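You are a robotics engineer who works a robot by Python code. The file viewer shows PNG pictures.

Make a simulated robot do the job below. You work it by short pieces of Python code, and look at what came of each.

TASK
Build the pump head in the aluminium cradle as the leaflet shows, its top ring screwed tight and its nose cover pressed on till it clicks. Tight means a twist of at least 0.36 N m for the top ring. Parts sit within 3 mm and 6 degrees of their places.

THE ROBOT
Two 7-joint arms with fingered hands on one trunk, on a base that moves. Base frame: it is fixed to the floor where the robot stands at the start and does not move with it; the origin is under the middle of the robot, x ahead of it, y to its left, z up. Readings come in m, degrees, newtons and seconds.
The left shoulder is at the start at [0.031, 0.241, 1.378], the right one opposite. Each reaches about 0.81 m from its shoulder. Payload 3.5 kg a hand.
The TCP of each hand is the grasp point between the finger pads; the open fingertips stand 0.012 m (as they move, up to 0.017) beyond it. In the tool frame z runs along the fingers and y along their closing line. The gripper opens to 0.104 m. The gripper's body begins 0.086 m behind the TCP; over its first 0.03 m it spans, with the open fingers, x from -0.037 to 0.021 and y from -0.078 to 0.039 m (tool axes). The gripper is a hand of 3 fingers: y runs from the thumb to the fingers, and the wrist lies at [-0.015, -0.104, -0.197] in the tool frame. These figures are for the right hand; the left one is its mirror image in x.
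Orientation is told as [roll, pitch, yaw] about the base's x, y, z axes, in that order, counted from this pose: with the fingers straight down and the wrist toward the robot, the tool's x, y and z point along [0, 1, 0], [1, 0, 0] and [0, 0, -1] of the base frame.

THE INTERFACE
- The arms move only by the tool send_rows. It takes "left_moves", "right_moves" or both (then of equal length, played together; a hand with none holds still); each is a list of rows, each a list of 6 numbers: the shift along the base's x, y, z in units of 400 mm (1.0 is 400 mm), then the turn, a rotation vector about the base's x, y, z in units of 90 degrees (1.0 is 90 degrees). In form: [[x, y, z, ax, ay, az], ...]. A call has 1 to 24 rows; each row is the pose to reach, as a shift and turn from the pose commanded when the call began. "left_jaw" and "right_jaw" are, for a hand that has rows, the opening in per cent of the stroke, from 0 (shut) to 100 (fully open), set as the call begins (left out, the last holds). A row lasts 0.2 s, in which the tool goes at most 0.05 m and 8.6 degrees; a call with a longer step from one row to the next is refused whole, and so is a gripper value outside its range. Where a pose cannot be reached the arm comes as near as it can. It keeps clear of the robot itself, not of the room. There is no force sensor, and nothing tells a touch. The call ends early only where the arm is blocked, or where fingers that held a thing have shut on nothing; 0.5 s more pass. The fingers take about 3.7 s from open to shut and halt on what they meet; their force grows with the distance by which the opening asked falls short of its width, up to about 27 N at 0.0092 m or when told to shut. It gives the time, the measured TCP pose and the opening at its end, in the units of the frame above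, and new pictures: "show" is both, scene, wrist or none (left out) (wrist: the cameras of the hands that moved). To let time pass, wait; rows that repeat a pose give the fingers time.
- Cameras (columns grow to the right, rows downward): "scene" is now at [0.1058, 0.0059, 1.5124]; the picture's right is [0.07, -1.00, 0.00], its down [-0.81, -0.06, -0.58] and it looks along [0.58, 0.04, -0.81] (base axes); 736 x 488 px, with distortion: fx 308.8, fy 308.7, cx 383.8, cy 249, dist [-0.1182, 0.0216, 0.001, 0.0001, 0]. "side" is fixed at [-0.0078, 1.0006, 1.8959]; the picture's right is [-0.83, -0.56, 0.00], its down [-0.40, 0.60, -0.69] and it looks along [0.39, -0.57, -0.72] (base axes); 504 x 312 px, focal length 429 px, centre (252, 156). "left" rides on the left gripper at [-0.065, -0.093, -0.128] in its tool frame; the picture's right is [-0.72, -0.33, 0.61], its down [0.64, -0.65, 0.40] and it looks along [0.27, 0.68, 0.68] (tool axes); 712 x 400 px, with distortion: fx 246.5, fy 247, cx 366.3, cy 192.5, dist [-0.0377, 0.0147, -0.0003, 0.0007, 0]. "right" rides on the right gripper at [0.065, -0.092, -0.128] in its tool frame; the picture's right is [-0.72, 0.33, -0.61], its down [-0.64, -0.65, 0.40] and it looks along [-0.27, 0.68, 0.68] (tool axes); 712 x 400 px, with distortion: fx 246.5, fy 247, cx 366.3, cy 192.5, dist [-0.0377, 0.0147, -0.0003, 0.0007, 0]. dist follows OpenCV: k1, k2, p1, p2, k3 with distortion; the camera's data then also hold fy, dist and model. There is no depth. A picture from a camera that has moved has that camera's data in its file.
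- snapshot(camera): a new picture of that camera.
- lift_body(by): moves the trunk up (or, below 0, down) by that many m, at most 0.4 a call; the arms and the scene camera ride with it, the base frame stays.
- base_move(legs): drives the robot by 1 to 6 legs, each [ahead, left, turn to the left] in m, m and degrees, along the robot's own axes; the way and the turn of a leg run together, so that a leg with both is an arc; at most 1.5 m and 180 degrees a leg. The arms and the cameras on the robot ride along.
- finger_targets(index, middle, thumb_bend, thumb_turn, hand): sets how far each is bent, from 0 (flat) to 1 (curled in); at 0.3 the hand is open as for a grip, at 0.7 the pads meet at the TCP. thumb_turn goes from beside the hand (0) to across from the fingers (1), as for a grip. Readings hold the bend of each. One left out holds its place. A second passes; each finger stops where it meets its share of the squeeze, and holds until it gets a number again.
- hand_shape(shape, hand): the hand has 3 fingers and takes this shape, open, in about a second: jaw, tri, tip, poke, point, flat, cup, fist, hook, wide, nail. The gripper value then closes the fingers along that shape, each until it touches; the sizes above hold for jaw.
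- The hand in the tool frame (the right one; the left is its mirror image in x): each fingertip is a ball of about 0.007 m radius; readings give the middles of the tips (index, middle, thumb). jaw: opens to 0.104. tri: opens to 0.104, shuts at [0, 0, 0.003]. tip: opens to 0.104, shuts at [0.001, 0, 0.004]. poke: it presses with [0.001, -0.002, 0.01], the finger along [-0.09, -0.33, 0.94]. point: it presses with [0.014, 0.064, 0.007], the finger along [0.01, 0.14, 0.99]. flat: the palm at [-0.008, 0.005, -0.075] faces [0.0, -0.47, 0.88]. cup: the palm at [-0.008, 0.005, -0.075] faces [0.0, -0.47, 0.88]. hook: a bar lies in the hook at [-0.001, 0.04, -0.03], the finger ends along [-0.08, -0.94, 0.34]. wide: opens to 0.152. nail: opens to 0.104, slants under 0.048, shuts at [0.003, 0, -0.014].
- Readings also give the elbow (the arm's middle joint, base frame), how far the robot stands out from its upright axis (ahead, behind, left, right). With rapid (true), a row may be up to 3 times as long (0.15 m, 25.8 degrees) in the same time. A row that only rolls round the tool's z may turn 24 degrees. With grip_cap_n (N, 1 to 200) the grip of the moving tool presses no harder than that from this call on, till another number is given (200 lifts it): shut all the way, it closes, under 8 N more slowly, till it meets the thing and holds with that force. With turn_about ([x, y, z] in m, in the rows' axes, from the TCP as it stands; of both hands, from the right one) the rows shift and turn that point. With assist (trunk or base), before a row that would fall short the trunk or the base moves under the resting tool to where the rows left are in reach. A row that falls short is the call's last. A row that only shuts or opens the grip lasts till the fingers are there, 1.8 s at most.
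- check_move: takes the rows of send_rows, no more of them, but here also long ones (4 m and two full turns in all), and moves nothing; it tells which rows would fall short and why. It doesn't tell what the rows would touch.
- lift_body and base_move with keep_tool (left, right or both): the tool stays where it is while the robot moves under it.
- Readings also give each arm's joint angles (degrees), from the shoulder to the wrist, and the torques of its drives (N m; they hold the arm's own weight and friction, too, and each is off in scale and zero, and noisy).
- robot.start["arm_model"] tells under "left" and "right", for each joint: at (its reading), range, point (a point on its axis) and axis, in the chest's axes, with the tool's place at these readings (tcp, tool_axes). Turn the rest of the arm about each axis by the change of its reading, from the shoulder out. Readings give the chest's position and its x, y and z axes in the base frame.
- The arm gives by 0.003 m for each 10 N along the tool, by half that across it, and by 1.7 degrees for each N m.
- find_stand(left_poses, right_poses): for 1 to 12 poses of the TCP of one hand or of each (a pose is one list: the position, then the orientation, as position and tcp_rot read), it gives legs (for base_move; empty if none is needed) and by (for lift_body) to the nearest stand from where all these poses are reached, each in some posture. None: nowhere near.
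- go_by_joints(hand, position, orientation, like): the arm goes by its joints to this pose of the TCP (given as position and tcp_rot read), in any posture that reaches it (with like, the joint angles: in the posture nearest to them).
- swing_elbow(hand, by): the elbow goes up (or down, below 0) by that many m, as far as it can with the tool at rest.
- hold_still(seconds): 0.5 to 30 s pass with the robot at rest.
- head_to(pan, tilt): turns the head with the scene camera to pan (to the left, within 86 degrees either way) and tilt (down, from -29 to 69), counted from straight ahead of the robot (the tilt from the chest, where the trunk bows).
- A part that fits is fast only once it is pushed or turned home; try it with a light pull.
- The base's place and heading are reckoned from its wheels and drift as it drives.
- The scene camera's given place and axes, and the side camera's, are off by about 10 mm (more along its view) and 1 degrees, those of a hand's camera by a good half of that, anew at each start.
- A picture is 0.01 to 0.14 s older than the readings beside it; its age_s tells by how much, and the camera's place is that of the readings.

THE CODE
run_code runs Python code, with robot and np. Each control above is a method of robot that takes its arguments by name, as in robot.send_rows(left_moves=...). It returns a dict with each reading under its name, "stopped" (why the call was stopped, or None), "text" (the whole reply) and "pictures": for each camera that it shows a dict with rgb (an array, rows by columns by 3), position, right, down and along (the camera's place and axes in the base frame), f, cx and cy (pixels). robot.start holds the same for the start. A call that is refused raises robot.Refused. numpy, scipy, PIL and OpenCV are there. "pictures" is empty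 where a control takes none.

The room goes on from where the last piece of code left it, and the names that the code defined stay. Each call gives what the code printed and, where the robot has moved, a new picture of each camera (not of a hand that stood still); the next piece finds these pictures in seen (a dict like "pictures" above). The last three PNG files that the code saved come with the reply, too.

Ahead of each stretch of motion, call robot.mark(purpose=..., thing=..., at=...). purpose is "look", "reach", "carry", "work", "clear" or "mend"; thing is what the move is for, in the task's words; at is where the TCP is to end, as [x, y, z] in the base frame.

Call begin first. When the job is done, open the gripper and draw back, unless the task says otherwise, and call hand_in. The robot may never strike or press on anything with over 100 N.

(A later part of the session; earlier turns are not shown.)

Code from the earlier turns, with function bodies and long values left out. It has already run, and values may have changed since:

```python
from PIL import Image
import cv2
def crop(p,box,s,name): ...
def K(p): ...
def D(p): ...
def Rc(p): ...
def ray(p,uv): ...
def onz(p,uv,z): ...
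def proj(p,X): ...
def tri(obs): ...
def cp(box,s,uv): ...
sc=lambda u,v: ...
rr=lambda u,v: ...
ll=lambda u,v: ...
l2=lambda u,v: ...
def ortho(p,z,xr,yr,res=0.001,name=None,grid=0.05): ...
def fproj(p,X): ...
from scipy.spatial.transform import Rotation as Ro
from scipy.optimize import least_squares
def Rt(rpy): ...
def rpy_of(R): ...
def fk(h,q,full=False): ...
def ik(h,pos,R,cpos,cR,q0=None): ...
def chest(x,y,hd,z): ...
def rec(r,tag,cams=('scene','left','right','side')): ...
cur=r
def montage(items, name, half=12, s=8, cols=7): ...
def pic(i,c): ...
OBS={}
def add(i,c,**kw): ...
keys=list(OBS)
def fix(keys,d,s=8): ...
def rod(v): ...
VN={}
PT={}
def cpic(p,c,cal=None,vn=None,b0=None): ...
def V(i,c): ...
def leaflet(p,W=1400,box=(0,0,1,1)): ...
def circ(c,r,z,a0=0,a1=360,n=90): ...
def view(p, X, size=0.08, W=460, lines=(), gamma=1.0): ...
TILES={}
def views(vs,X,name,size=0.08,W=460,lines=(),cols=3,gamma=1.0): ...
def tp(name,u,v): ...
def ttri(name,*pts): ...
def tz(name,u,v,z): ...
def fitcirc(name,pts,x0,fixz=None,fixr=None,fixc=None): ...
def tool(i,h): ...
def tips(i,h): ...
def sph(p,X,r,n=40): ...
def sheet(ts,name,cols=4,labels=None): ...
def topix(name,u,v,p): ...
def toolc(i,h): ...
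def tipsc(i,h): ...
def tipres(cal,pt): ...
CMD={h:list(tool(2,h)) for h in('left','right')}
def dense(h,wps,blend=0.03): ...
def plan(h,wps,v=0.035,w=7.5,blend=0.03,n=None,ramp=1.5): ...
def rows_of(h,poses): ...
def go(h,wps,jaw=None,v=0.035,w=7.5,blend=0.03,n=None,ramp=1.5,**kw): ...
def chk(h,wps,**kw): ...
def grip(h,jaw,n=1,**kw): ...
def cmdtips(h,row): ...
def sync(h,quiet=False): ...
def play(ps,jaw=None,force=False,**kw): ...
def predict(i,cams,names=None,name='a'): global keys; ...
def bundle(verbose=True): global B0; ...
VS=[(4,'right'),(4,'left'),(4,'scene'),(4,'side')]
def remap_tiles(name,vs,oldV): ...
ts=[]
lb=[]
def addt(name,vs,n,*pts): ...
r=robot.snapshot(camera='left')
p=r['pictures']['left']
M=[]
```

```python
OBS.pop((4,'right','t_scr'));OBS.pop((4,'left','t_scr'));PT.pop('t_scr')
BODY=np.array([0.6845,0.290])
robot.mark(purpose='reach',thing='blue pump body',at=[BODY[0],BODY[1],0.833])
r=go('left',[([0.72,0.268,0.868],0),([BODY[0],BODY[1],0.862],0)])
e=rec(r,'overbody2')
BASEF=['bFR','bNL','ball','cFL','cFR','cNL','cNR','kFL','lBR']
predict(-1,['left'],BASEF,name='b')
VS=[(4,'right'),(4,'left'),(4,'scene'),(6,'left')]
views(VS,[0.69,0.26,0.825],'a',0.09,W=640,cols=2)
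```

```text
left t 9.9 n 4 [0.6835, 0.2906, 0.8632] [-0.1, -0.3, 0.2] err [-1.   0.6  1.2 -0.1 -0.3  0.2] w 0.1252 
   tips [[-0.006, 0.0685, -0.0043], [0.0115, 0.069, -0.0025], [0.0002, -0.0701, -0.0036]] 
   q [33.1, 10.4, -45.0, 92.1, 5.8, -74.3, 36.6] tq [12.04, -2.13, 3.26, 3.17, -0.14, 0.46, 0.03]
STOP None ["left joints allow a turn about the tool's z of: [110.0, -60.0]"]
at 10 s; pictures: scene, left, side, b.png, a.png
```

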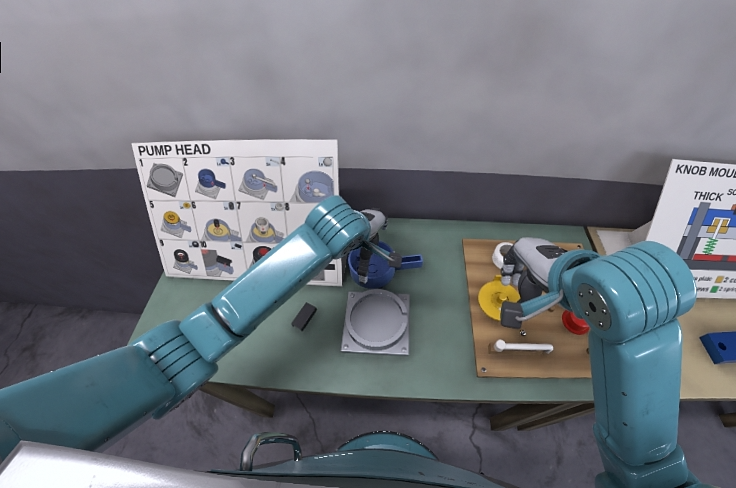

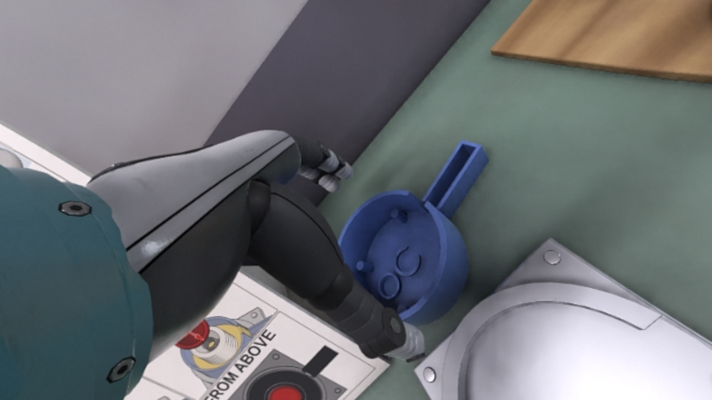

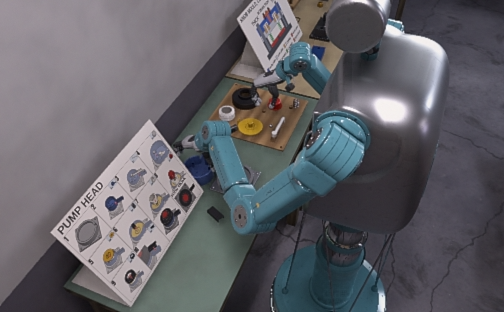

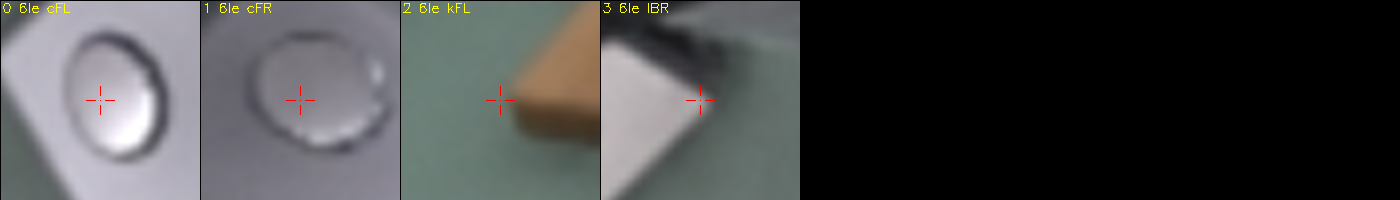

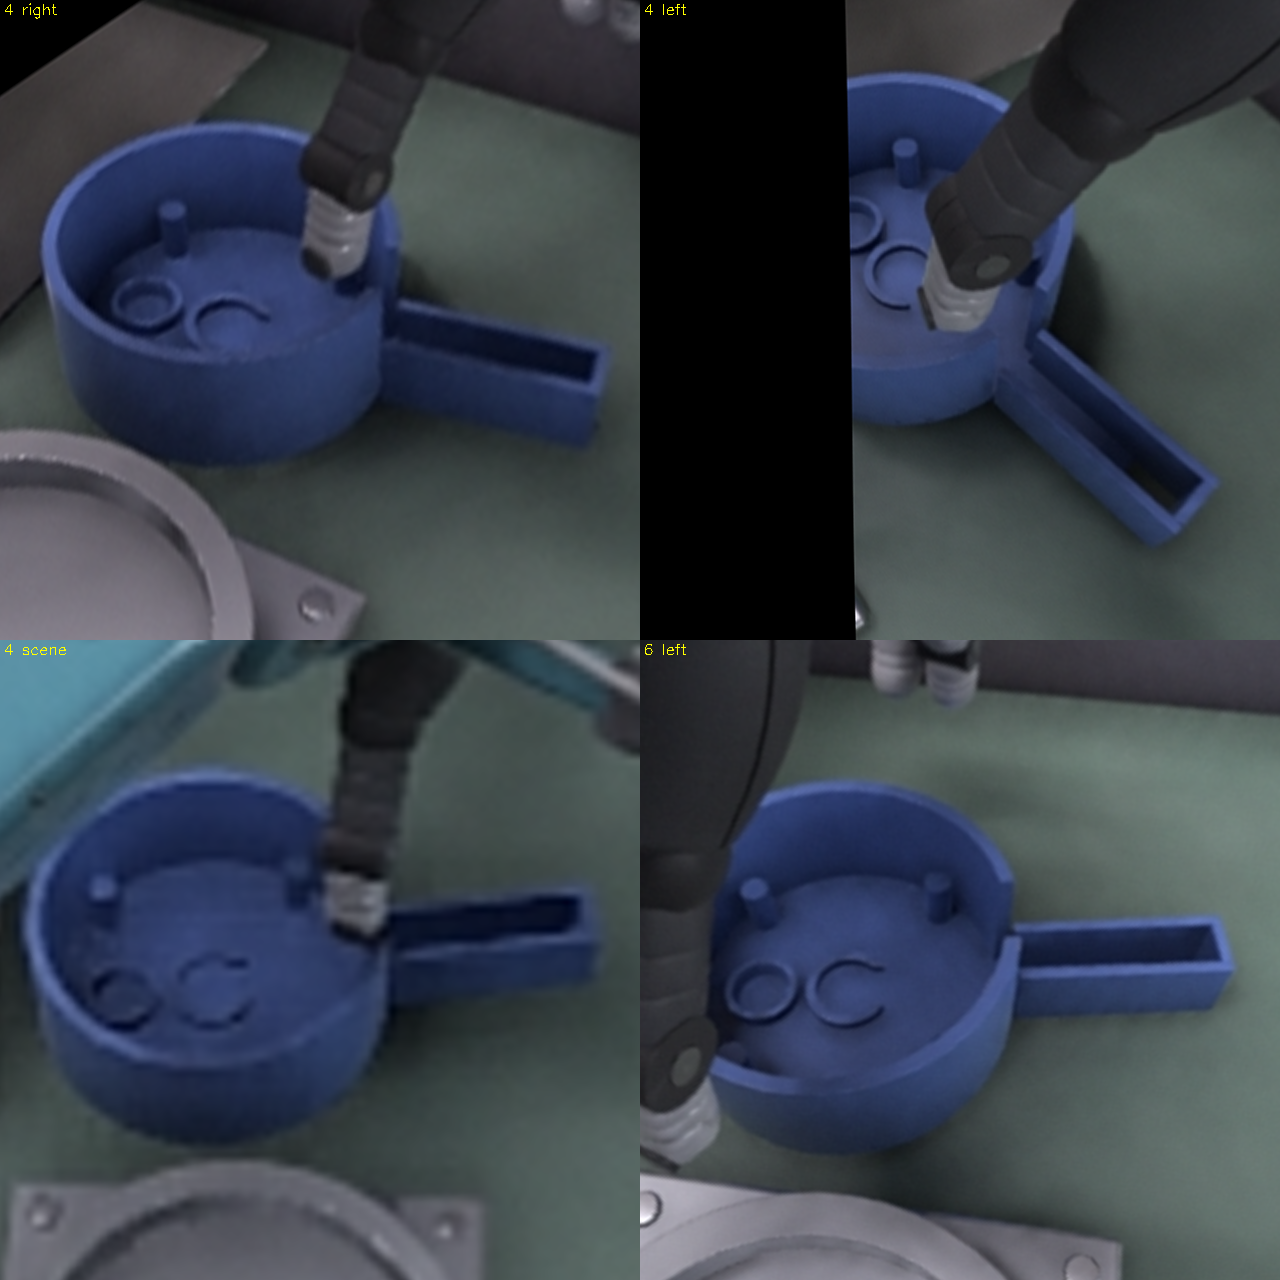

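```python
fix(keys,{0:(14,-4),1:(18,-9),2:(9,-2),3:(14,3)})
addt('a',VS,'t_nn',(597,388),(1176,534),(600,934),(1234,963));addt('a',VS,'t_nf',(611,345),(1219,483),(591,885),(1220,917))
addt('a',VS,'t_sock',(228,327),(901,275),(215,991),(846,990));addt('a',VS,'t_post',(173,208),(905,146),(104,884),(754,888))
addt('a',VS,'t_seat',(146,302),(125,996),(761,989)); addt('a',VS,'t_slot',(400,247),(1047,292),(1014,881))
bundle()
for k,v in VN.items(): print(k,(v[:3]*1000).round(1),np.degrees(v[3:]).round(2))
```

```text
big (0, 'left', 'kFL') [-0.7233 -0.8077]
  big (0, 'scene', 'cNL') [-0.4995  0.7032]
  big (4, 'right', 't_sock') [-0.9576 -0.1577]
  big (4, 'right', 'kFL') [0.9766 0.0349]
  big (4, 'right', 'lBR') [1.262  0.0836]
  big (4, 'right', 't_slot') [-0.8724  0.0671]
  big (4, 'scene', 't_sock') [-1.063   0.1961]
  big (4, 'scene', 't_post') [-0.6857  0.706 ]
  big (6, 'left', 'cFL') [-0.0366  1.4531]
  big (6, 'left', 'cFR') [-0.5178  2.8168]
  big (6, 'left', 'kFL') [-0.2968  0.7771]
  big (6, 'left', 't_sock') [ 0.4687 -2.2761]
  big (6, 'left', 't_post') [ 0.1999 -2.5882]
  big (6, 'left', 't_seat') [ 0.3514 -2.1734]
cost 252.89673255626187 231 cradle [0.5599 0.2504 0.809 ]
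left [-0.5 -0.6 -6.2] [-0.51  0.34 -0.17] +- [0.6 0.6 1.1] [0.14 0.12 0.11]
right [-0.7  6.2 -3.1] [ 0.09 -0.1   0.09] +- [0.7 0.7 1.1] [0.13 0.14 0.12]
scene [11.2  2.1 19.6] [ 0.31 -0.4   0.26] +- [1.2 1.5 1.1] [0.16 0.12 0.12]
side [ 0.1  3.5 18. ] [0.32 0.19 0.43] +- [4.2 3.5 3.7] [0.16 0.19 0.2 ]
bFR [ 0.8556 -0.1724  0.8109] [2.1 1.4 1.6]
bNL [0.5137 0.0358 0.8109] [1.  0.7 1.6]
ball [ 0.599  -0.0322  0.8195] [1.2 0.8 1.7]
cFL [0.603  0.3151 0.809 ] [1.  0.7 1.4]
cFR [0.6243 0.2073 0.8091] [1.  0.6 1.4]
cNL [0.4953 0.2934 0.809 ] [0.8 0.7 1.4]
cNR [0.517  0.1858 0.8091] [0.8 0.6 1.4]
kFL [0.8096 0.1078 0.8091] [1.5 0.7 1.5]
lBL [0.5371 0.7563 0.8054] [1.5 1.9 1.5]
lBR [0.6203 0.3441 0.8049] [1.  0.7 1.4]
lTL [0.6859 0.7868 1.0645] [1.7 1.9 1.1]
lTR [0.7685 0.3736 1.0645] [1.3 0.9 1. ]
t_nf [0.732  0.1924 0.8236] [1.3 0.6 1.6]
t_nn [0.715  0.1863 0.8253] [1.2 0.6 1.5]
t_post [0.6996 0.3287 0.8211] [1.3 1.2 1.8]
t_seat [0.6725 0.3154 0.8093] [1.5 1.3 2.3]
t_slot [0.7107 0.2508 0.8414] [1.2 0.7 1.5]
t_sock [0.6829 0.2925 0.8047] [1.2 1.1 1.9]
(0, 'left') [-0.   0.4 -0.4] [-0.04 -0.1  -0.09]
(0, 'right') [0.3 0.  0.2] [-0.08  0.06  0.07]
(0, 'scene') [-0.1 -0.2  0.2] [ 0.03  0.02 -0.01]
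(1, 'left') [ 0.1  0.5 -0.8] [-0.07  0.08 -0.06]
(1, 'right') [-0.4  0.1  0.6] [-0.04  0.01  0.03]
(1, 'scene') [0.4 0.  0.3] [0.05 0.01 0.01]
(2, 'left') [ 0.  -0.9  0.1] [ 0.05 -0.04 -0.08]
(2, 'right') [ 0.2 -0.1 -0.4] [0.04 0.01 0.07]
(2, 'scene') [-0.1  0.1 -0.4] [ 0.03  0.01 -0.  ]
(2, 'side') [0. 0. 0.] [0.01 0.   0.01]
(3, 'left') [-0.1  0.7 -0.3] [ 0.04  0.05 -0.02]
(3, 'right') [-0.4  0.1 -0.7] [ 0.06 -0.13 -0.1 ]
(3, 'scene') [ 0.  -0.1  0.1] [ 0.01 -0.03  0.02]
(4, 'right') [-0.8  0.  -0.8] [ 0.12 -0.15 -0.26]
(4, 'scene') [-0.1 -0.3  0.1] [-0.03 -0.05  0.02]
(4, 'left') [ 0.8 -0.2  2.3] [0.05 0.08 0.23]
(6, 'left') [-0.5 -1.  -0.1] [-0.04 -0.04  0.08]
at 10 s; pictures: none, as the robot has not moved
```

```python
M=[]
for c,box in(('right',(140,20,300,150)),('scene',(325,215,445,312))):
    a=pic(4,c)['rgb'].astype(float);b=pic(6,c)['rgb'].astype(float)
    M.append(np.hstack([np.array(Image.fromarray(x.astype(np.uint8)).crop(box).resize((480,390),Image.BICUBIC)) for x in (a,b,np.clip(128+3*(b-a),0,255))]))
Image.fromarray(np.vstack(M).astype(np.uint8)).save('c.png')
```

```text
at 10 s; pictures: c.png
```

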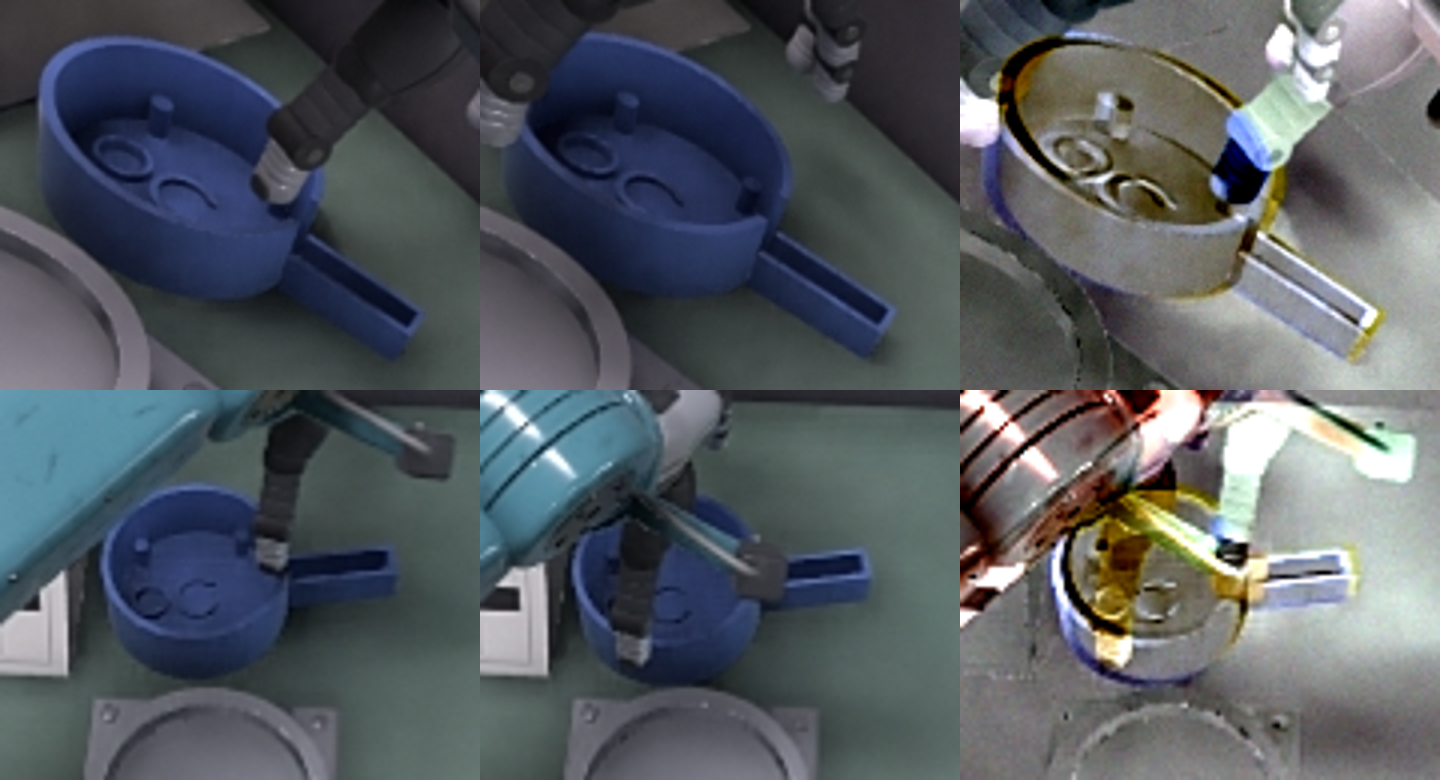

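```python
def drop(prefix):
    for k in list(OBS):
        if k[2].startswith(prefix): OBS.pop(k)
    for k in list(PT):
        if k.startswith(prefix): PT.pop(k)
drop('t_')
def moveobs(a,b,c):
    for k in list(OBS):
        if k[:2]==(a,c): OBS[(b,c,k[2])]=OBS.pop(k)
    VN[(b,c)]=VN[(a,c)]
moveobs(4,6,'right');moveobs(4,6,'scene')
bundle()
VS=[(6,'right'),(6,'left')]
views(VS,[0.69,0.265,0.825],'a',0.09,W=700,cols=2)
```

```text
big (0, 'right', 'kFL') [-0.8419  0.1496]
  big (0, 'scene', 'cNL') [-0.52    0.6496]
  big (2, 'right', 'lBR') [-0.8572 -0.1085]
cost 82.75137015197683 205 cradle [0.5614 0.2508 0.807 ]
left [-0.   0.7 -5.1] [-0.25  0.21 -0.23] +- [0.6 0.6 1.1] [0.13 0.11 0.11]
right [-1.2  5.8 -3. ] [-0.01  0.11  0.16] +- [0.7 0.7 1.1] [0.13 0.13 0.11]
scene [ 9.7  4.3 18.9] [ 0.57 -0.22  0.33] +- [1.2 1.6 1.1] [0.16 0.12 0.12]
side [-1.1  3.4 15.7] [0.29 0.2  0.51] +- [4.2 3.5 3.9] [0.16 0.19 0.19]
bFR [ 0.859  -0.1762  0.8088] [2.2 1.4 1.7]
bNL [0.5143 0.0351 0.8088] [0.9 0.7 1.7]
ball [ 0.6    -0.0337  0.8175] [1.2 0.8 1.7]
cFL [0.6046 0.3156 0.807 ] [1.  0.7 1.5]
cFR [0.6261 0.2075 0.807 ] [1.  0.5 1.5]
cNL [0.4966 0.2939 0.807 ] [0.8 0.7 1.5]
cNR [0.5182 0.186  0.807 ] [0.9 0.6 1.5]
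kFL [0.8136 0.1067 0.8056] [1.6 0.7 1.6]
lBL [0.5394 0.7576 0.8038] [1.5 2.  1.6]
lBR [0.6218 0.3443 0.8035] [1.1 0.8 1.5]
lTL [0.6881 0.7882 1.064 ] [1.7 2.  1.1]
lTR [0.7704 0.3739 1.064 ] [1.4 0.9 1. ]
at 10 s; pictures: a.png
```

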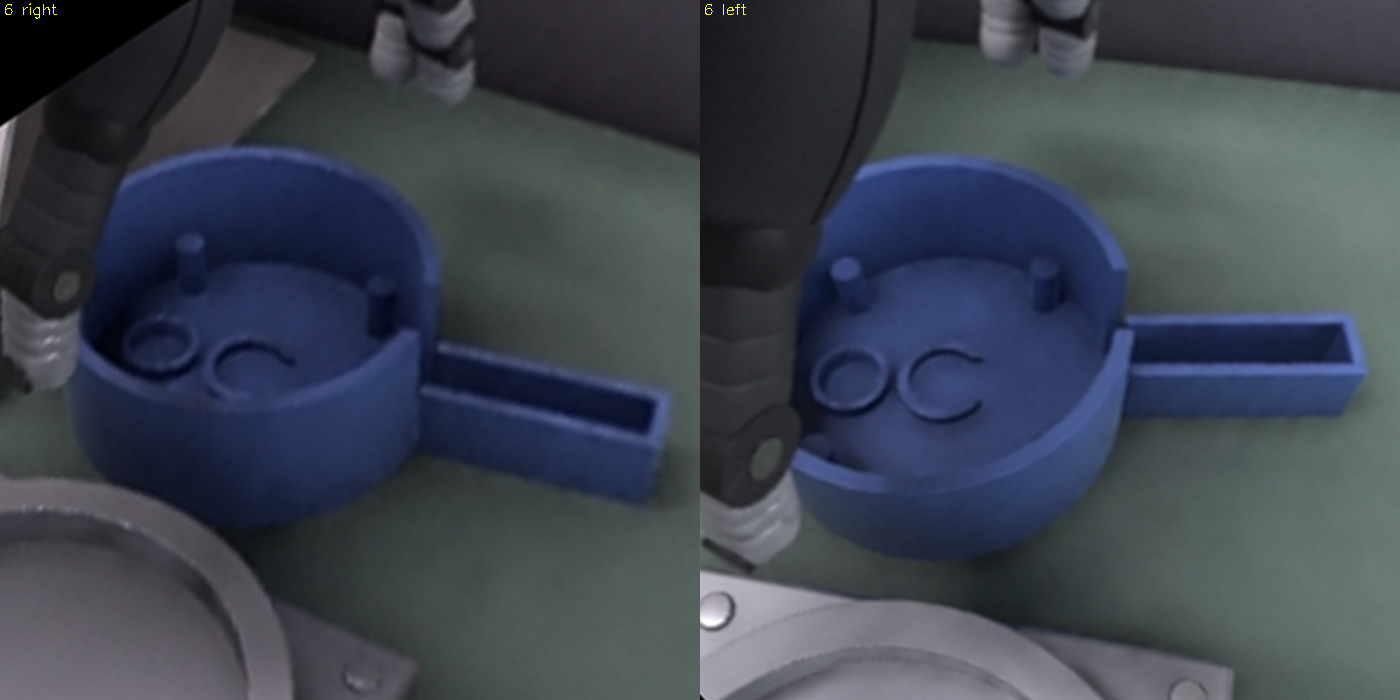

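```python
for n,pts in dict(nn=[(658,441),(1366,372)],nf=[(673,393),(1351,314)],nb=[(645,504),(1342,413)],post1=[(190,242),(845,269)],post2=[(382,285),(1045,267)],seat=[(160,343),(849,377)],sock=[(250,369),(943,382)],slotf=[(439,279),(1126,268)],slotn=[(418,331),(1134,331)],nroot=[(421,391),(1130,373)],froot=[(440,340),(1128,315)]).items(): print(n,*ttri('a',*pts),tz('a',*pts[1],0.824))
x,e_=fitcirc('a',[(255,145),(140,172),(400,200),(943,153),(870,166),(1050,184),(1105,233),(1100,405),(1040,467),(850,486),(800,468),(110,385),(340,399)],[0.68,0.29,0.842,0.05]);print('rim',x,e_)
print('inner',*fitcirc('a',[(943,166),(870,180),(1050,198),(1100,250),(1100,374),(1040,449),(850,471),(800,450)],[0.68,0.29,0.842,0.05],fixz=x[2]))
print('bottom',*fitcirc('a',[(943,560),(850,540),(1040,532),(1100,470),(260,526),(370,495)],[0.68,0.29,0.80,0.05],fixr=x[3]))
print('floor',*fitcirc('a',[(943,257),(900,263),(1000,264),(1080,312),(255,262)],[0.68,0.29,0.80,0.05],fixr=0.046,fixc=x[:2]))
print('seat o',*fitcirc('a',[(811,378),(888,377),(849,345),(849,411)],[0.68,0.29,0.80,0.05],fixz=0.808),'seat i',*fitcirc('a',[(819,378),(880,377),(849,352),(849,403)],[0.68,0.29,0.80,0.05],fixz=0.808))
print('sock o',*fitcirc('a',[(898,382),(943,343),(943,421),(910,355)],[0.68,0.29,0.80,0.05],fixz=0.806),'sock i',*fitcirc('a',[(906,382),(943,349),(943,414)],[0.68,0.29,0.80,0.05],fixz=0.806))
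```

```text
nn [0.7142 0.1878 0.824 ] [0.0006, 0.0006] [0.7135 0.1879 0.824 ]
nf [0.7322 0.1941 0.8224] [0.0003, 0.0003] [0.7304 0.1945 0.824 ]
nb [0.714  0.1872 0.8015] [0.0002, 0.0002] [0.6994 0.1915 0.824 ]
post1 [0.6978 0.3304 0.8197] [0.0002, 0.0002] [0.6949 0.3278 0.824 ]
post2 [0.719  0.2777 0.8196] [0.0001, 0.0001] [0.7157 0.2764 0.824 ]
seat [0.672  0.3178 0.8073] [0.0, 0.0] [0.6644 0.3094 0.824 ]
sock [0.681  0.293  0.8062] [0.0003, 0.0003] [0.6717 0.2867 0.824 ]
slotf [0.7085 0.2517 0.8437] [0.0007, 0.0007] [0.7236 0.2553 0.824 ]
slotn [0.6905 0.244  0.8442] [0.0003, 0.0003] [0.7041 0.2467 0.824 ]
nroot [0.6931 0.2439 0.8213] [0.0, 0.0] [0.6914 0.2436 0.824 ]
froot [0.7083 0.2497 0.8243] [0.0, 0.0] [0.7085 0.2498 0.824 ]
rim [0.6831 0.2947 0.84   0.0508] [ 1.6 -0.3 -1.1  1.1 -0.2 -0.8 -1.  -0.1  1.7 -0.8 -0.7 -0.3  1. ]
inner [0.6825 0.294  0.84   0.0465] [ 0.9 -0.3 -0.3 -0.6 -0.5  1.4 -0.4 -0.3  0. ]
bottom [0.6836 0.294  0.7985 0.0508] [ 0.2 -0.1  0.4 -0.5 -0.3  0.3 -0. ]
floor [0.6831 0.2947 0.802  0.046 ] [ 0.   0.6 -0.5  0.3 -0.3  0.   0.   0. ]
seat o [0.6718 0.3173 0.808  0.0107] [-0.1 -0.1  0.1  0.1  0. ] seat i [0.6718 0.3173 0.808  0.0084] [ 0.  0. -0. -0.  0.]
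sock o [0.6812 0.2935 0.806  0.0128] [-0.3 -0.2  0.1  0.4  0. ] sock i [0.6813 0.2931 0.806  0.0106] [-0.  0. -0.  0.]
at 10 s; pictures: none, as the robot has not moved
```

```python
BODY=np.array([0.6815,0.2933])
robot.mark(purpose='reach',thing='blue pump body',at=[BODY[0],BODY[1],0.831])
r=go('left',[([BODY[0],BODY[1]-0.0005,0.848],-8),([BODY[0],BODY[1]-0.0005,0.831],-10)],jaw=77,v=0.015,blend=0.01)
r=grip('left',50,grip_cap_n=16)
e=rec(r,'bodygrip')
views([(7,'right'),(7,'left')],[0.69,0.265,0.825],'a',0.09,W=700,cols=2)
```

```text
left t 11.2 n 4 [0.6805, 0.2943, 0.8314] [0.1, -0.2, -10.2] err [-1.   1.5  0.4  0.1 -0.2 -0.2] w 0.1165 
   tips [[-0.0065, 0.0646, -0.0013], [0.0106, 0.0658, 0.0001], [0.0001, -0.0662, -0.0015]] 
   q [32.9, 13.5, -46.6, 87.7, 13.2, -64.3, 26.9] tq [11.18, -1.53, 3.61, 3.58, -0.19, 0.54, 0.1]
STOP None ["left joints allow a turn about the tool's z of: [90.0, -70.0]"]
left t 12.4 n 1 [0.6826, 0.2932, 0.8324] [0.0, -0.2, -10.2] err [ 1.1  0.4  1.4 -0.  -0.2 -0.2] w 0.0977 
   tips [[-0.0069, 0.0575, 0.0034], [0.0105, 0.0536, 0.0037], [0.0001, -0.0573, 0.0023]] 
   q [32.9, 13.5, -46.6, 87.9, 13.2, -64.5, 26.9] tq [11.09, -0.24, 3.34, 3.02, -0.12, 0.41, 0.04]
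STOP None ["left joints allow a turn about the tool's z of: [90.0, -70.0]"]
at 12 s; pictures: scene, left, side, a.png
```

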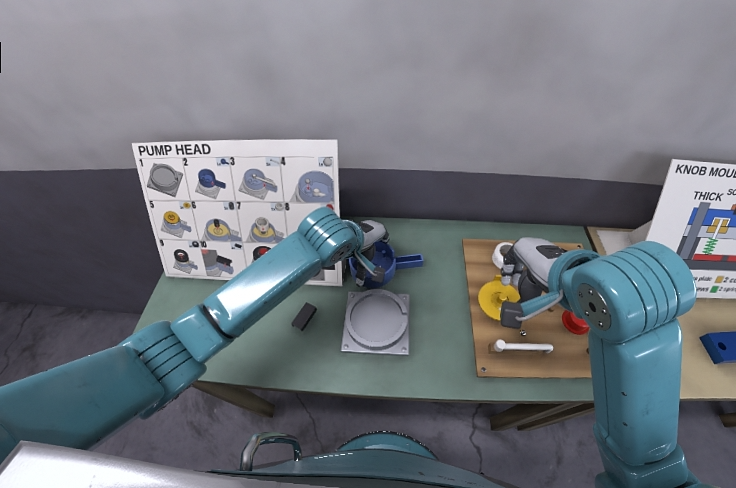

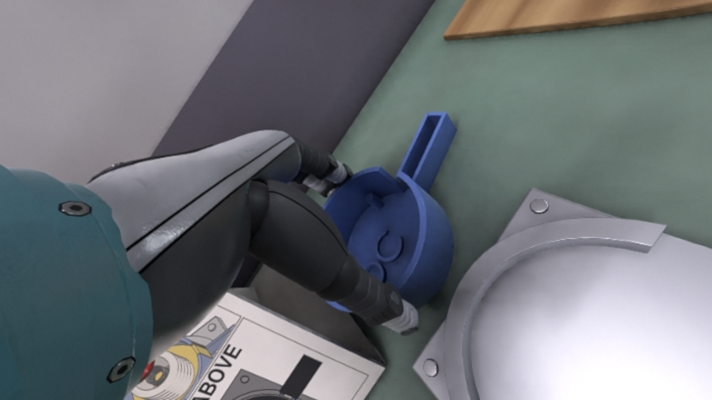

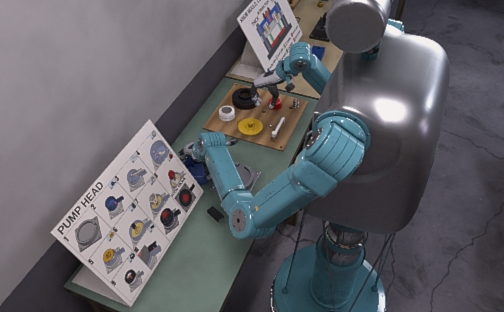

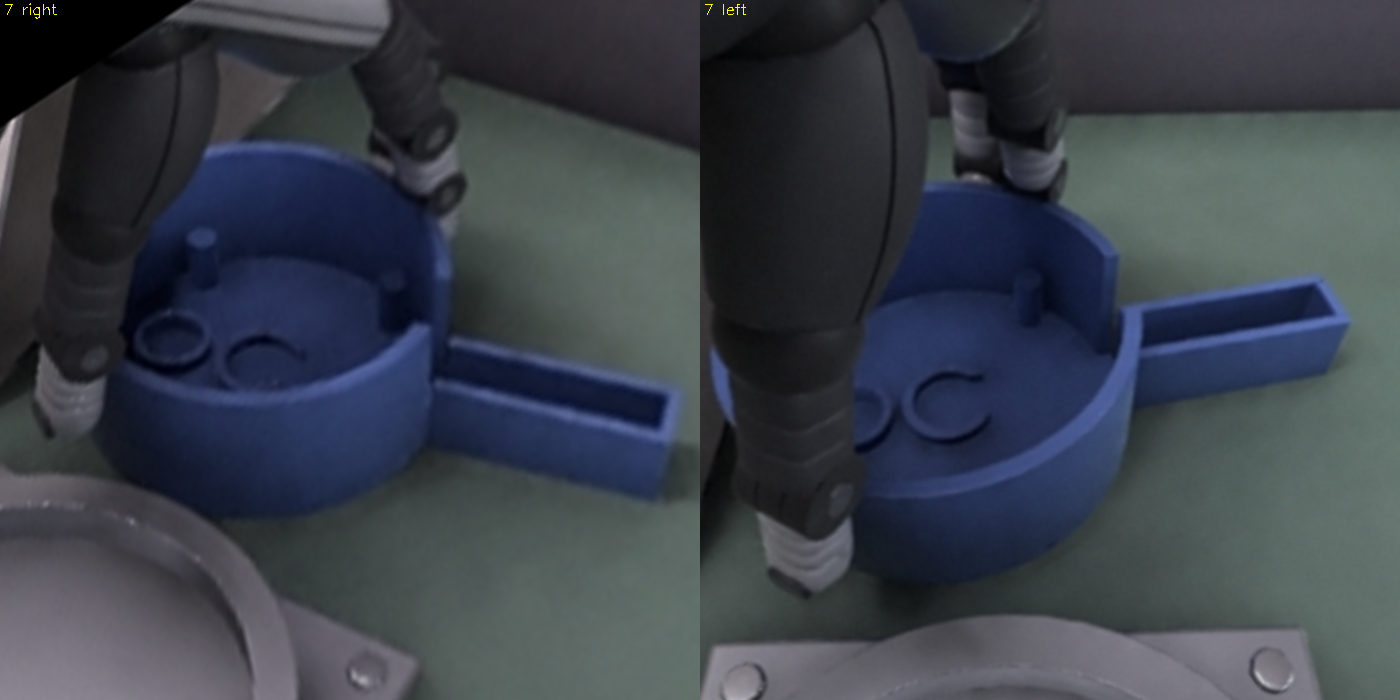

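```python
BM=dict(nn=(0.1105,-0.009,0.023),nf=(0.1105,0.009,0.023),nb=(0.1105,-0.009,0),post1=(-0.0283,0.0283,0.019),post2=(0.0283,0.0283,0.019),post3=(-0.0283,-0.0283,0.019),post4=(0.0283,-0.0283,0.019),seat=(-0.026,0,0.007),sock=(0,0,0.0057),slotf=(0.049,0.0095,0.043),slotn=(0.049,-0.0095,0.043))
def fitpose(name,model,obs,x0,sig=(0.01,0.01,0.01,5,5,20)):
    rs=[(np.array(model[n]),)+ray(*tp(name,*p)) for n,ps in obs.items() for p in ps]; x0=np.array(x0,float)
    def f(x):
        R=Ro.from_euler('xyz',x[3:],degrees=True).as_matrix()
        return np.r_[np.concatenate([np.cross(x[:3]+R@m-o,d) for m,o,d in rs])/0.0004,(x-x0)/np.array(sig)]
    s=least_squares(f,x0,x_scale=[.001]*3+[1]*3); return s.x,(np.linalg.norm(s.fun[:-6].reshape(-1,3),axis=1)*0.4).round(1)
x,e_=fitpose('a',BM,dict(nn=[(1351,320)],nf=[(1324,276)],nb=[(1327,373)],post2=[(1027,280)],sock=[(947,403)],slotf=[(1117,255)],slotn=[(1141,308)]),[0.683,0.291,0.8005,0,0,-68],(0.01,0.01,0.001,1,1,20));print(x,e_)
p,R=toolc(7,'left'); off=(x[:3]-p)@R; print('in tool',off, x[5]-rpy_of(R)[2])
CR=np.mean([PT[n] for n in('cNL','cNR','cFL','cFR')],0); d=PT['cFL']+PT['cFR']-PT['cNL']-PT['cNR']; ANG=np.degrees(np.arctan2(d[1],d[0]))-90; print(CR,ANG)
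yaw=ANG-(x[5]-rpy_of(R)[2]); tgt=np.array([CR[0],CR[1],0.8365])-Rt([0,0,yaw])@off; print(tgt,yaw)
robot.mark(purpose='carry',thing='blue pump body',at=[float(tgt[0]),float(tgt[1]),float(tgt[2]-0.018)])
r=go('left',[([0.68,0.292,0.885],-12),([tgt[0]+0.01,tgt[1]+0.004,0.885],yaw),(tgt,yaw)],v=0.025,blend=0.018)
e=rec(r,'bodyover')
VN[(8,'right')]=VN[(6,'right')];VN[(8,'scene')]=VN[(6,'scene')]
predict(-1,['left'],BASEF,name='b')
views([(8,'right'),(8,'left')],[0.567,0.225,0.84],'a',0.095,W=700,cols=2)
```

```text
[  0.6826   0.2925   0.7999   0.8905  -0.4541 -68.2982] [0.5 0.5 0.1 0.4 0.2 0.6 0.2]
in tool [-0.0004  0.0009  0.0316] -58.19725613954731
[0.5614 0.2508 0.807 ] -78.68983662993637
[0.5607 0.2515 0.8681] -20.49258049038906
left t 14.7 n 9 [0.56, 0.2531, 0.868] [-0.2, 0.0, -20.5] err [-0.7  1.6 -0.1 -0.2  0.1 -0. ] w 0.0967 
   tips [[-0.0065, 0.0572, 0.0023], [0.0109, 0.0533, 0.0048], [0.0001, -0.0573, 0.0023]] 
   q [22.6, 21.5, -52.1, 117.5, 11.4, -76.7, 28.6] tq [8.81, -1.17, 3.5, 3.5, -0.09, 0.57, 0.03]
STOP None ["left joints allow a turn about the tool's z of: [220.0, -60.0]"]
at 15 s; pictures: scene, left, side, b.png, a.png
```

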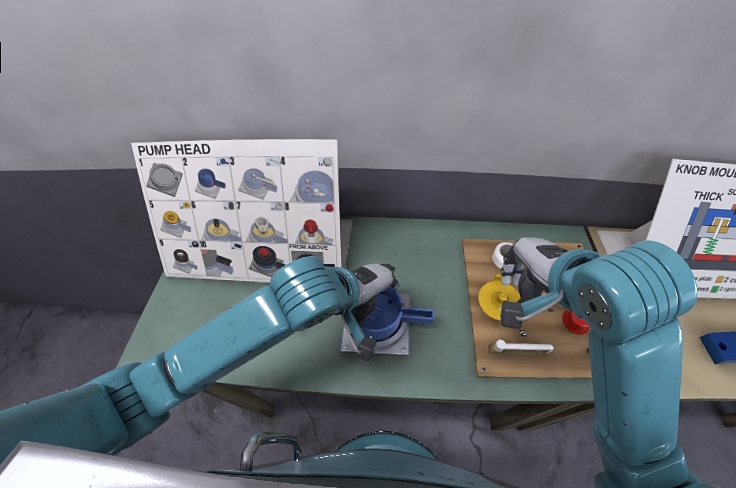

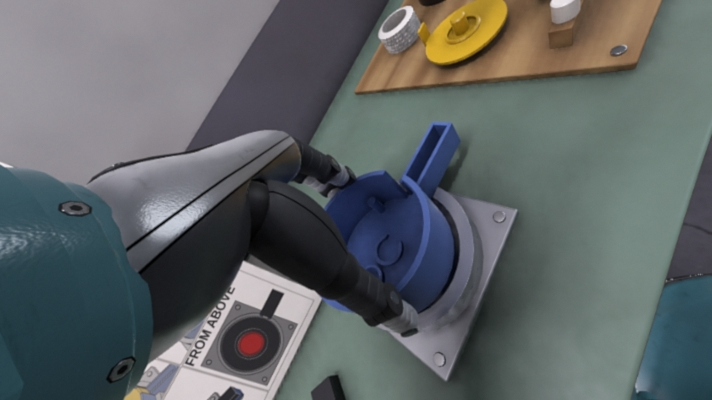

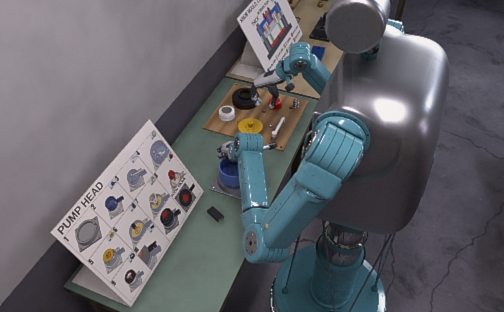

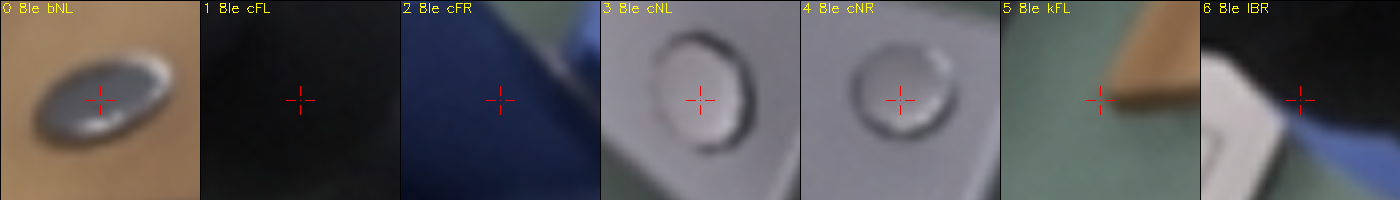

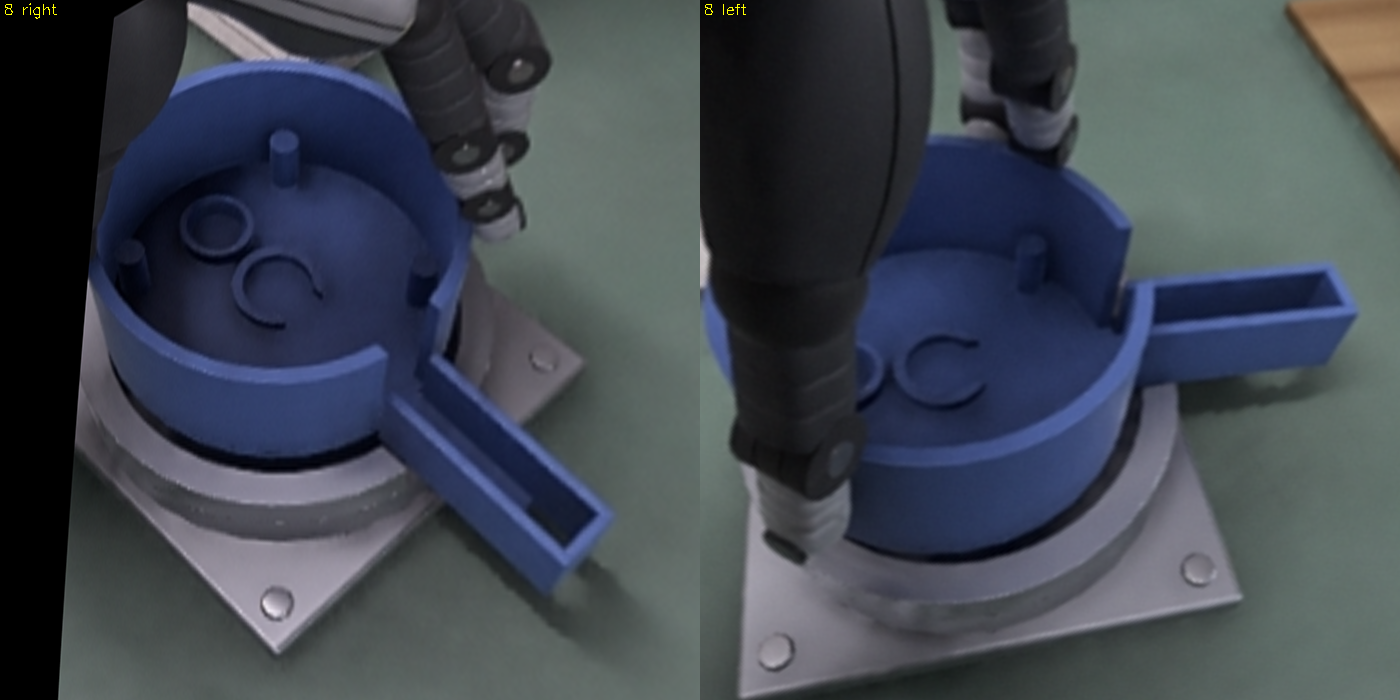

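```python
def reg(i,c):
    ks=[k for k in OBS if k[:2]==(i,c) and k[2] in PT]
    def f(x):
        q=cpic(pic(i,c),c,vn=x)
        return np.r_[(fproj(q,np.array([PT[k[2]] for k in ks]))-np.array([OBS[k] for k in ks])).ravel()/0.25,x/np.r_[[0.0008]*3,[np.radians(0.12)]*3]]
    s=least_squares(f,np.zeros(6),x_scale=0.001); VN[(i,c)]=s.x; print('reg',i,c,(Rc(pic(i,c))@s.x[:3]*1000).round(1),np.degrees(s.x[3:]).round(2),(s.fun[:-6]*0.25).round(1))
def regtiles(name,vs,which):
    old=[V(*v) for v in vs]
    for v in which: reg(*v)
    remap_tiles(name,vs,old)
fix(keys,{0:(3,3),1:None,2:None,3:(2,-8),4:(4,-9),5:(6,-2),6:None})
VS=[(8,'right'),(8,'left')]; regtiles('a',VS,[(8,'left')])
ob=dict(nn=[(1360,312),(564,564)],nf=[(1332,263),(614,513)],nb=[(1325,364),(548,594)],post1=[(283,139)],post3=[(130,252)],post2=[(1031,245),(425,266)],seat=[(216,226)],sock=[(941,370),(276,286)],slotf=[(1130,228),(442,307)],slotn=[(1154,283),(387,356)])
x,e_=fitpose('a',BM,ob,[0.5614,0.2508,0.8365,0,0,-78.7]);print(x,e_)
for n,p in ob.items():
    if len(p)==2: print(n,*ttri('a',*p))
```

```text
reg 8 left [-0.3  1.   0.4] [ 0.04  0.   -0.14] [ 0.  -0.2  0.1 -0.2 -0.1  0.5 -0.1  0. ]
[  0.5617   0.2547   0.834    0.4945   4.4403 -79.058 ] [0.6 0.2 0.4 0.3 0.5 0.8 1.1 0.5 0.6 0.5 0.1 1.4 0.4 1.  0.4 0.1 0.4]
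nn [0.5735 0.1428 0.849 ] [0.0, 0.0]
nf [0.5916 0.1463 0.849 ] [0.0002, 0.0002]
nb [0.5745 0.1444 0.8238] [0.0001, 0.0001]
post2 [0.5957 0.231  0.8507] [0.0004, 0.0004]
sock [0.5618 0.2552 0.8378] [0.0002, 0.0002]
slotf [0.5816 0.206  0.8717] [0.0002, 0.0002]
slotn [0.5623 0.2015 0.8724] [0.0001, 0.0001]
at 15 s; pictures: none, as the robot has not moved
```

```python
def RE(a): return Ro.from_euler('xyz',a,degrees=True).as_matrix()
def hold_to(h,x,xt,base=None):
    p,R=base or CMD[h]; dR=RE(xt[3:])@RE(x[3:]).T
    return np.array(xt[:3])+dR@(p-np.array(x[:3])),dR@R
w1=hold_to('left',x,[CR[0],CR[1],0.8335,0,0,ANG]); w2=hold_to('left',x,[CR[0],CR[1],0.8175,0,0,ANG]); print(w1[0],w2[0],rpy_of(w2[1]))
robot.mark(purpose='carry',thing='blue pump body',at=w2[0].tolist())
r=go('left',[w1,w2],v=0.006,w=2.5,blend=0.002)
e=rec(r,'bodyin')
VN[(9,'right')]=VN[(6,'right')];VN[(9,'scene')]=VN[(6,'scene')]
VS=[(9,'right'),(9,'left')]
views(VS,[0.567,0.225,0.83],'a',0.095,W=700,cols=2)
```

```text
[0.5601 0.2501 0.8677] [0.5601 0.2501 0.8517] [ -4.0482  -1.8917 -20.0384]
left t 16.0 n 6 [0.5607, 0.2513, 0.8551] [-4.1, -1.9, -19.9] err [ 0.6  1.2  3.4 -0.1  0.   0.1] w 0.0964 
   tips [[-0.0065, 0.0572, 0.0023], [0.0109, 0.0533, 0.0048], [0.0016, -0.0572, 0.0024]] 
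   q [19.7, 23.1, -50.5, 115.8, 12.7, -69.2, 29.0] tq [6.16, 0.37, 2.58, 2.79, -0.01, 0.67, 0.03]
STOP None ["left joints allow a turn about the tool's z of: [220.0, -60.0]"]
at 16 s; pictures: scene, left, side, a.png
```

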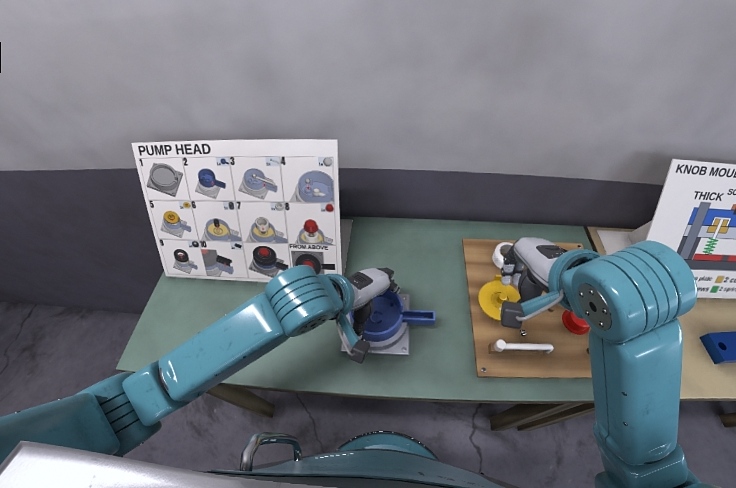

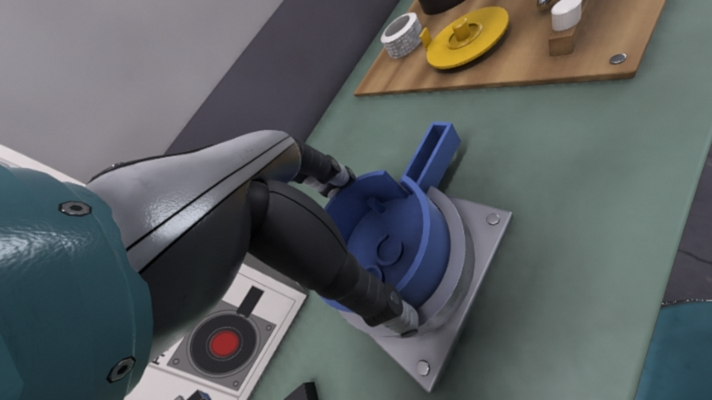

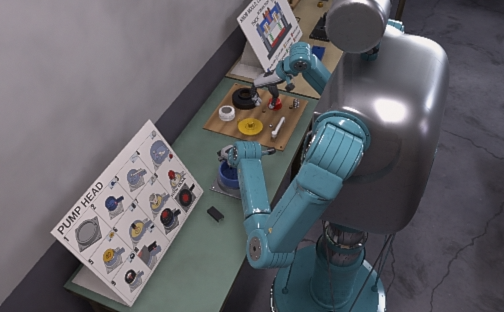

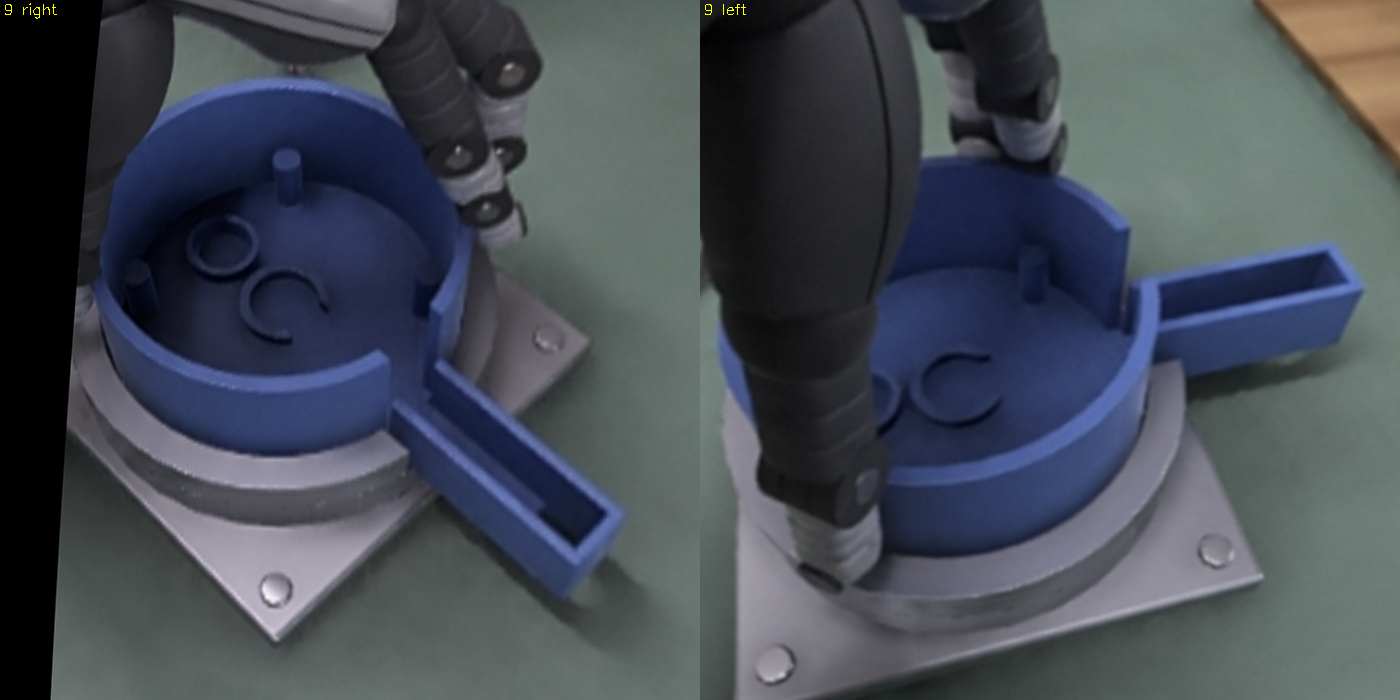

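```python
addt('a',VS,'cNL',(775,664));addt('a',VS,'cNR',(1216,551)); regtiles('a',VS,[(9,'left')])
ob=dict(nn=[(1366,290),(577,565)],nf=[(1335,241),(626,513)],nb=[(1336,343),(562,599)],post1=[(286,158)],post3=[(137,272)],post2=[(1033,256)],seat=[(223,246)],sock=[(957,386),(283,302)],slotf=[(1130,228),(446,310)],slotn=[(1158,283),(390,358)])
x,e_=fitpose('a',BM,ob,[0.5614,0.2508,0.82,0,0,-78.7]);print(x,e_)
for n,p in ob.items():
    if len(p)==2: print(n,*ttri('a',*p))
print('notch',*ttri('a',(410,452),(1182,360)))
XB=x.copy()
VS=[(0,'right'),(2,'right'),(9,'right'),(0,'left'),(9,'scene'),(9,'left')]
views(VS,[0.57,-0.035,0.825],'a',0.07)
```

```text
reg 9 left [0.7 0.6 0. ] [-0.02 -0.09 -0.02] [ 0.   0.  -0.1  0. ]
[  0.562    0.251    0.8194   0.0331   0.3372 -78.6153] [0.7 0.4 1.  0.6 0.5 0.6 0.9 0.5 0.4 0.2 1.1 0.4 0.8 1.1 1.  0.7]
nn [0.575  0.1403 0.8414] [0.0003, 0.0003]
nf [0.5926 0.1439 0.8428] [0.0003, 0.0003]
nb [0.5755 0.1406 0.8174] [0.0, 0.0]
sock [0.5617 0.2515 0.824 ] [0.0002, 0.0002]
slotf [0.5822 0.2052 0.8609] [0.0007, 0.0007]
slotn [0.5626 0.2011 0.8614] [0.0008, 0.0008]
notch [0.5629 0.1905 0.8297] [0.0002, 0.0002]
at 16 s; pictures: a.png
```

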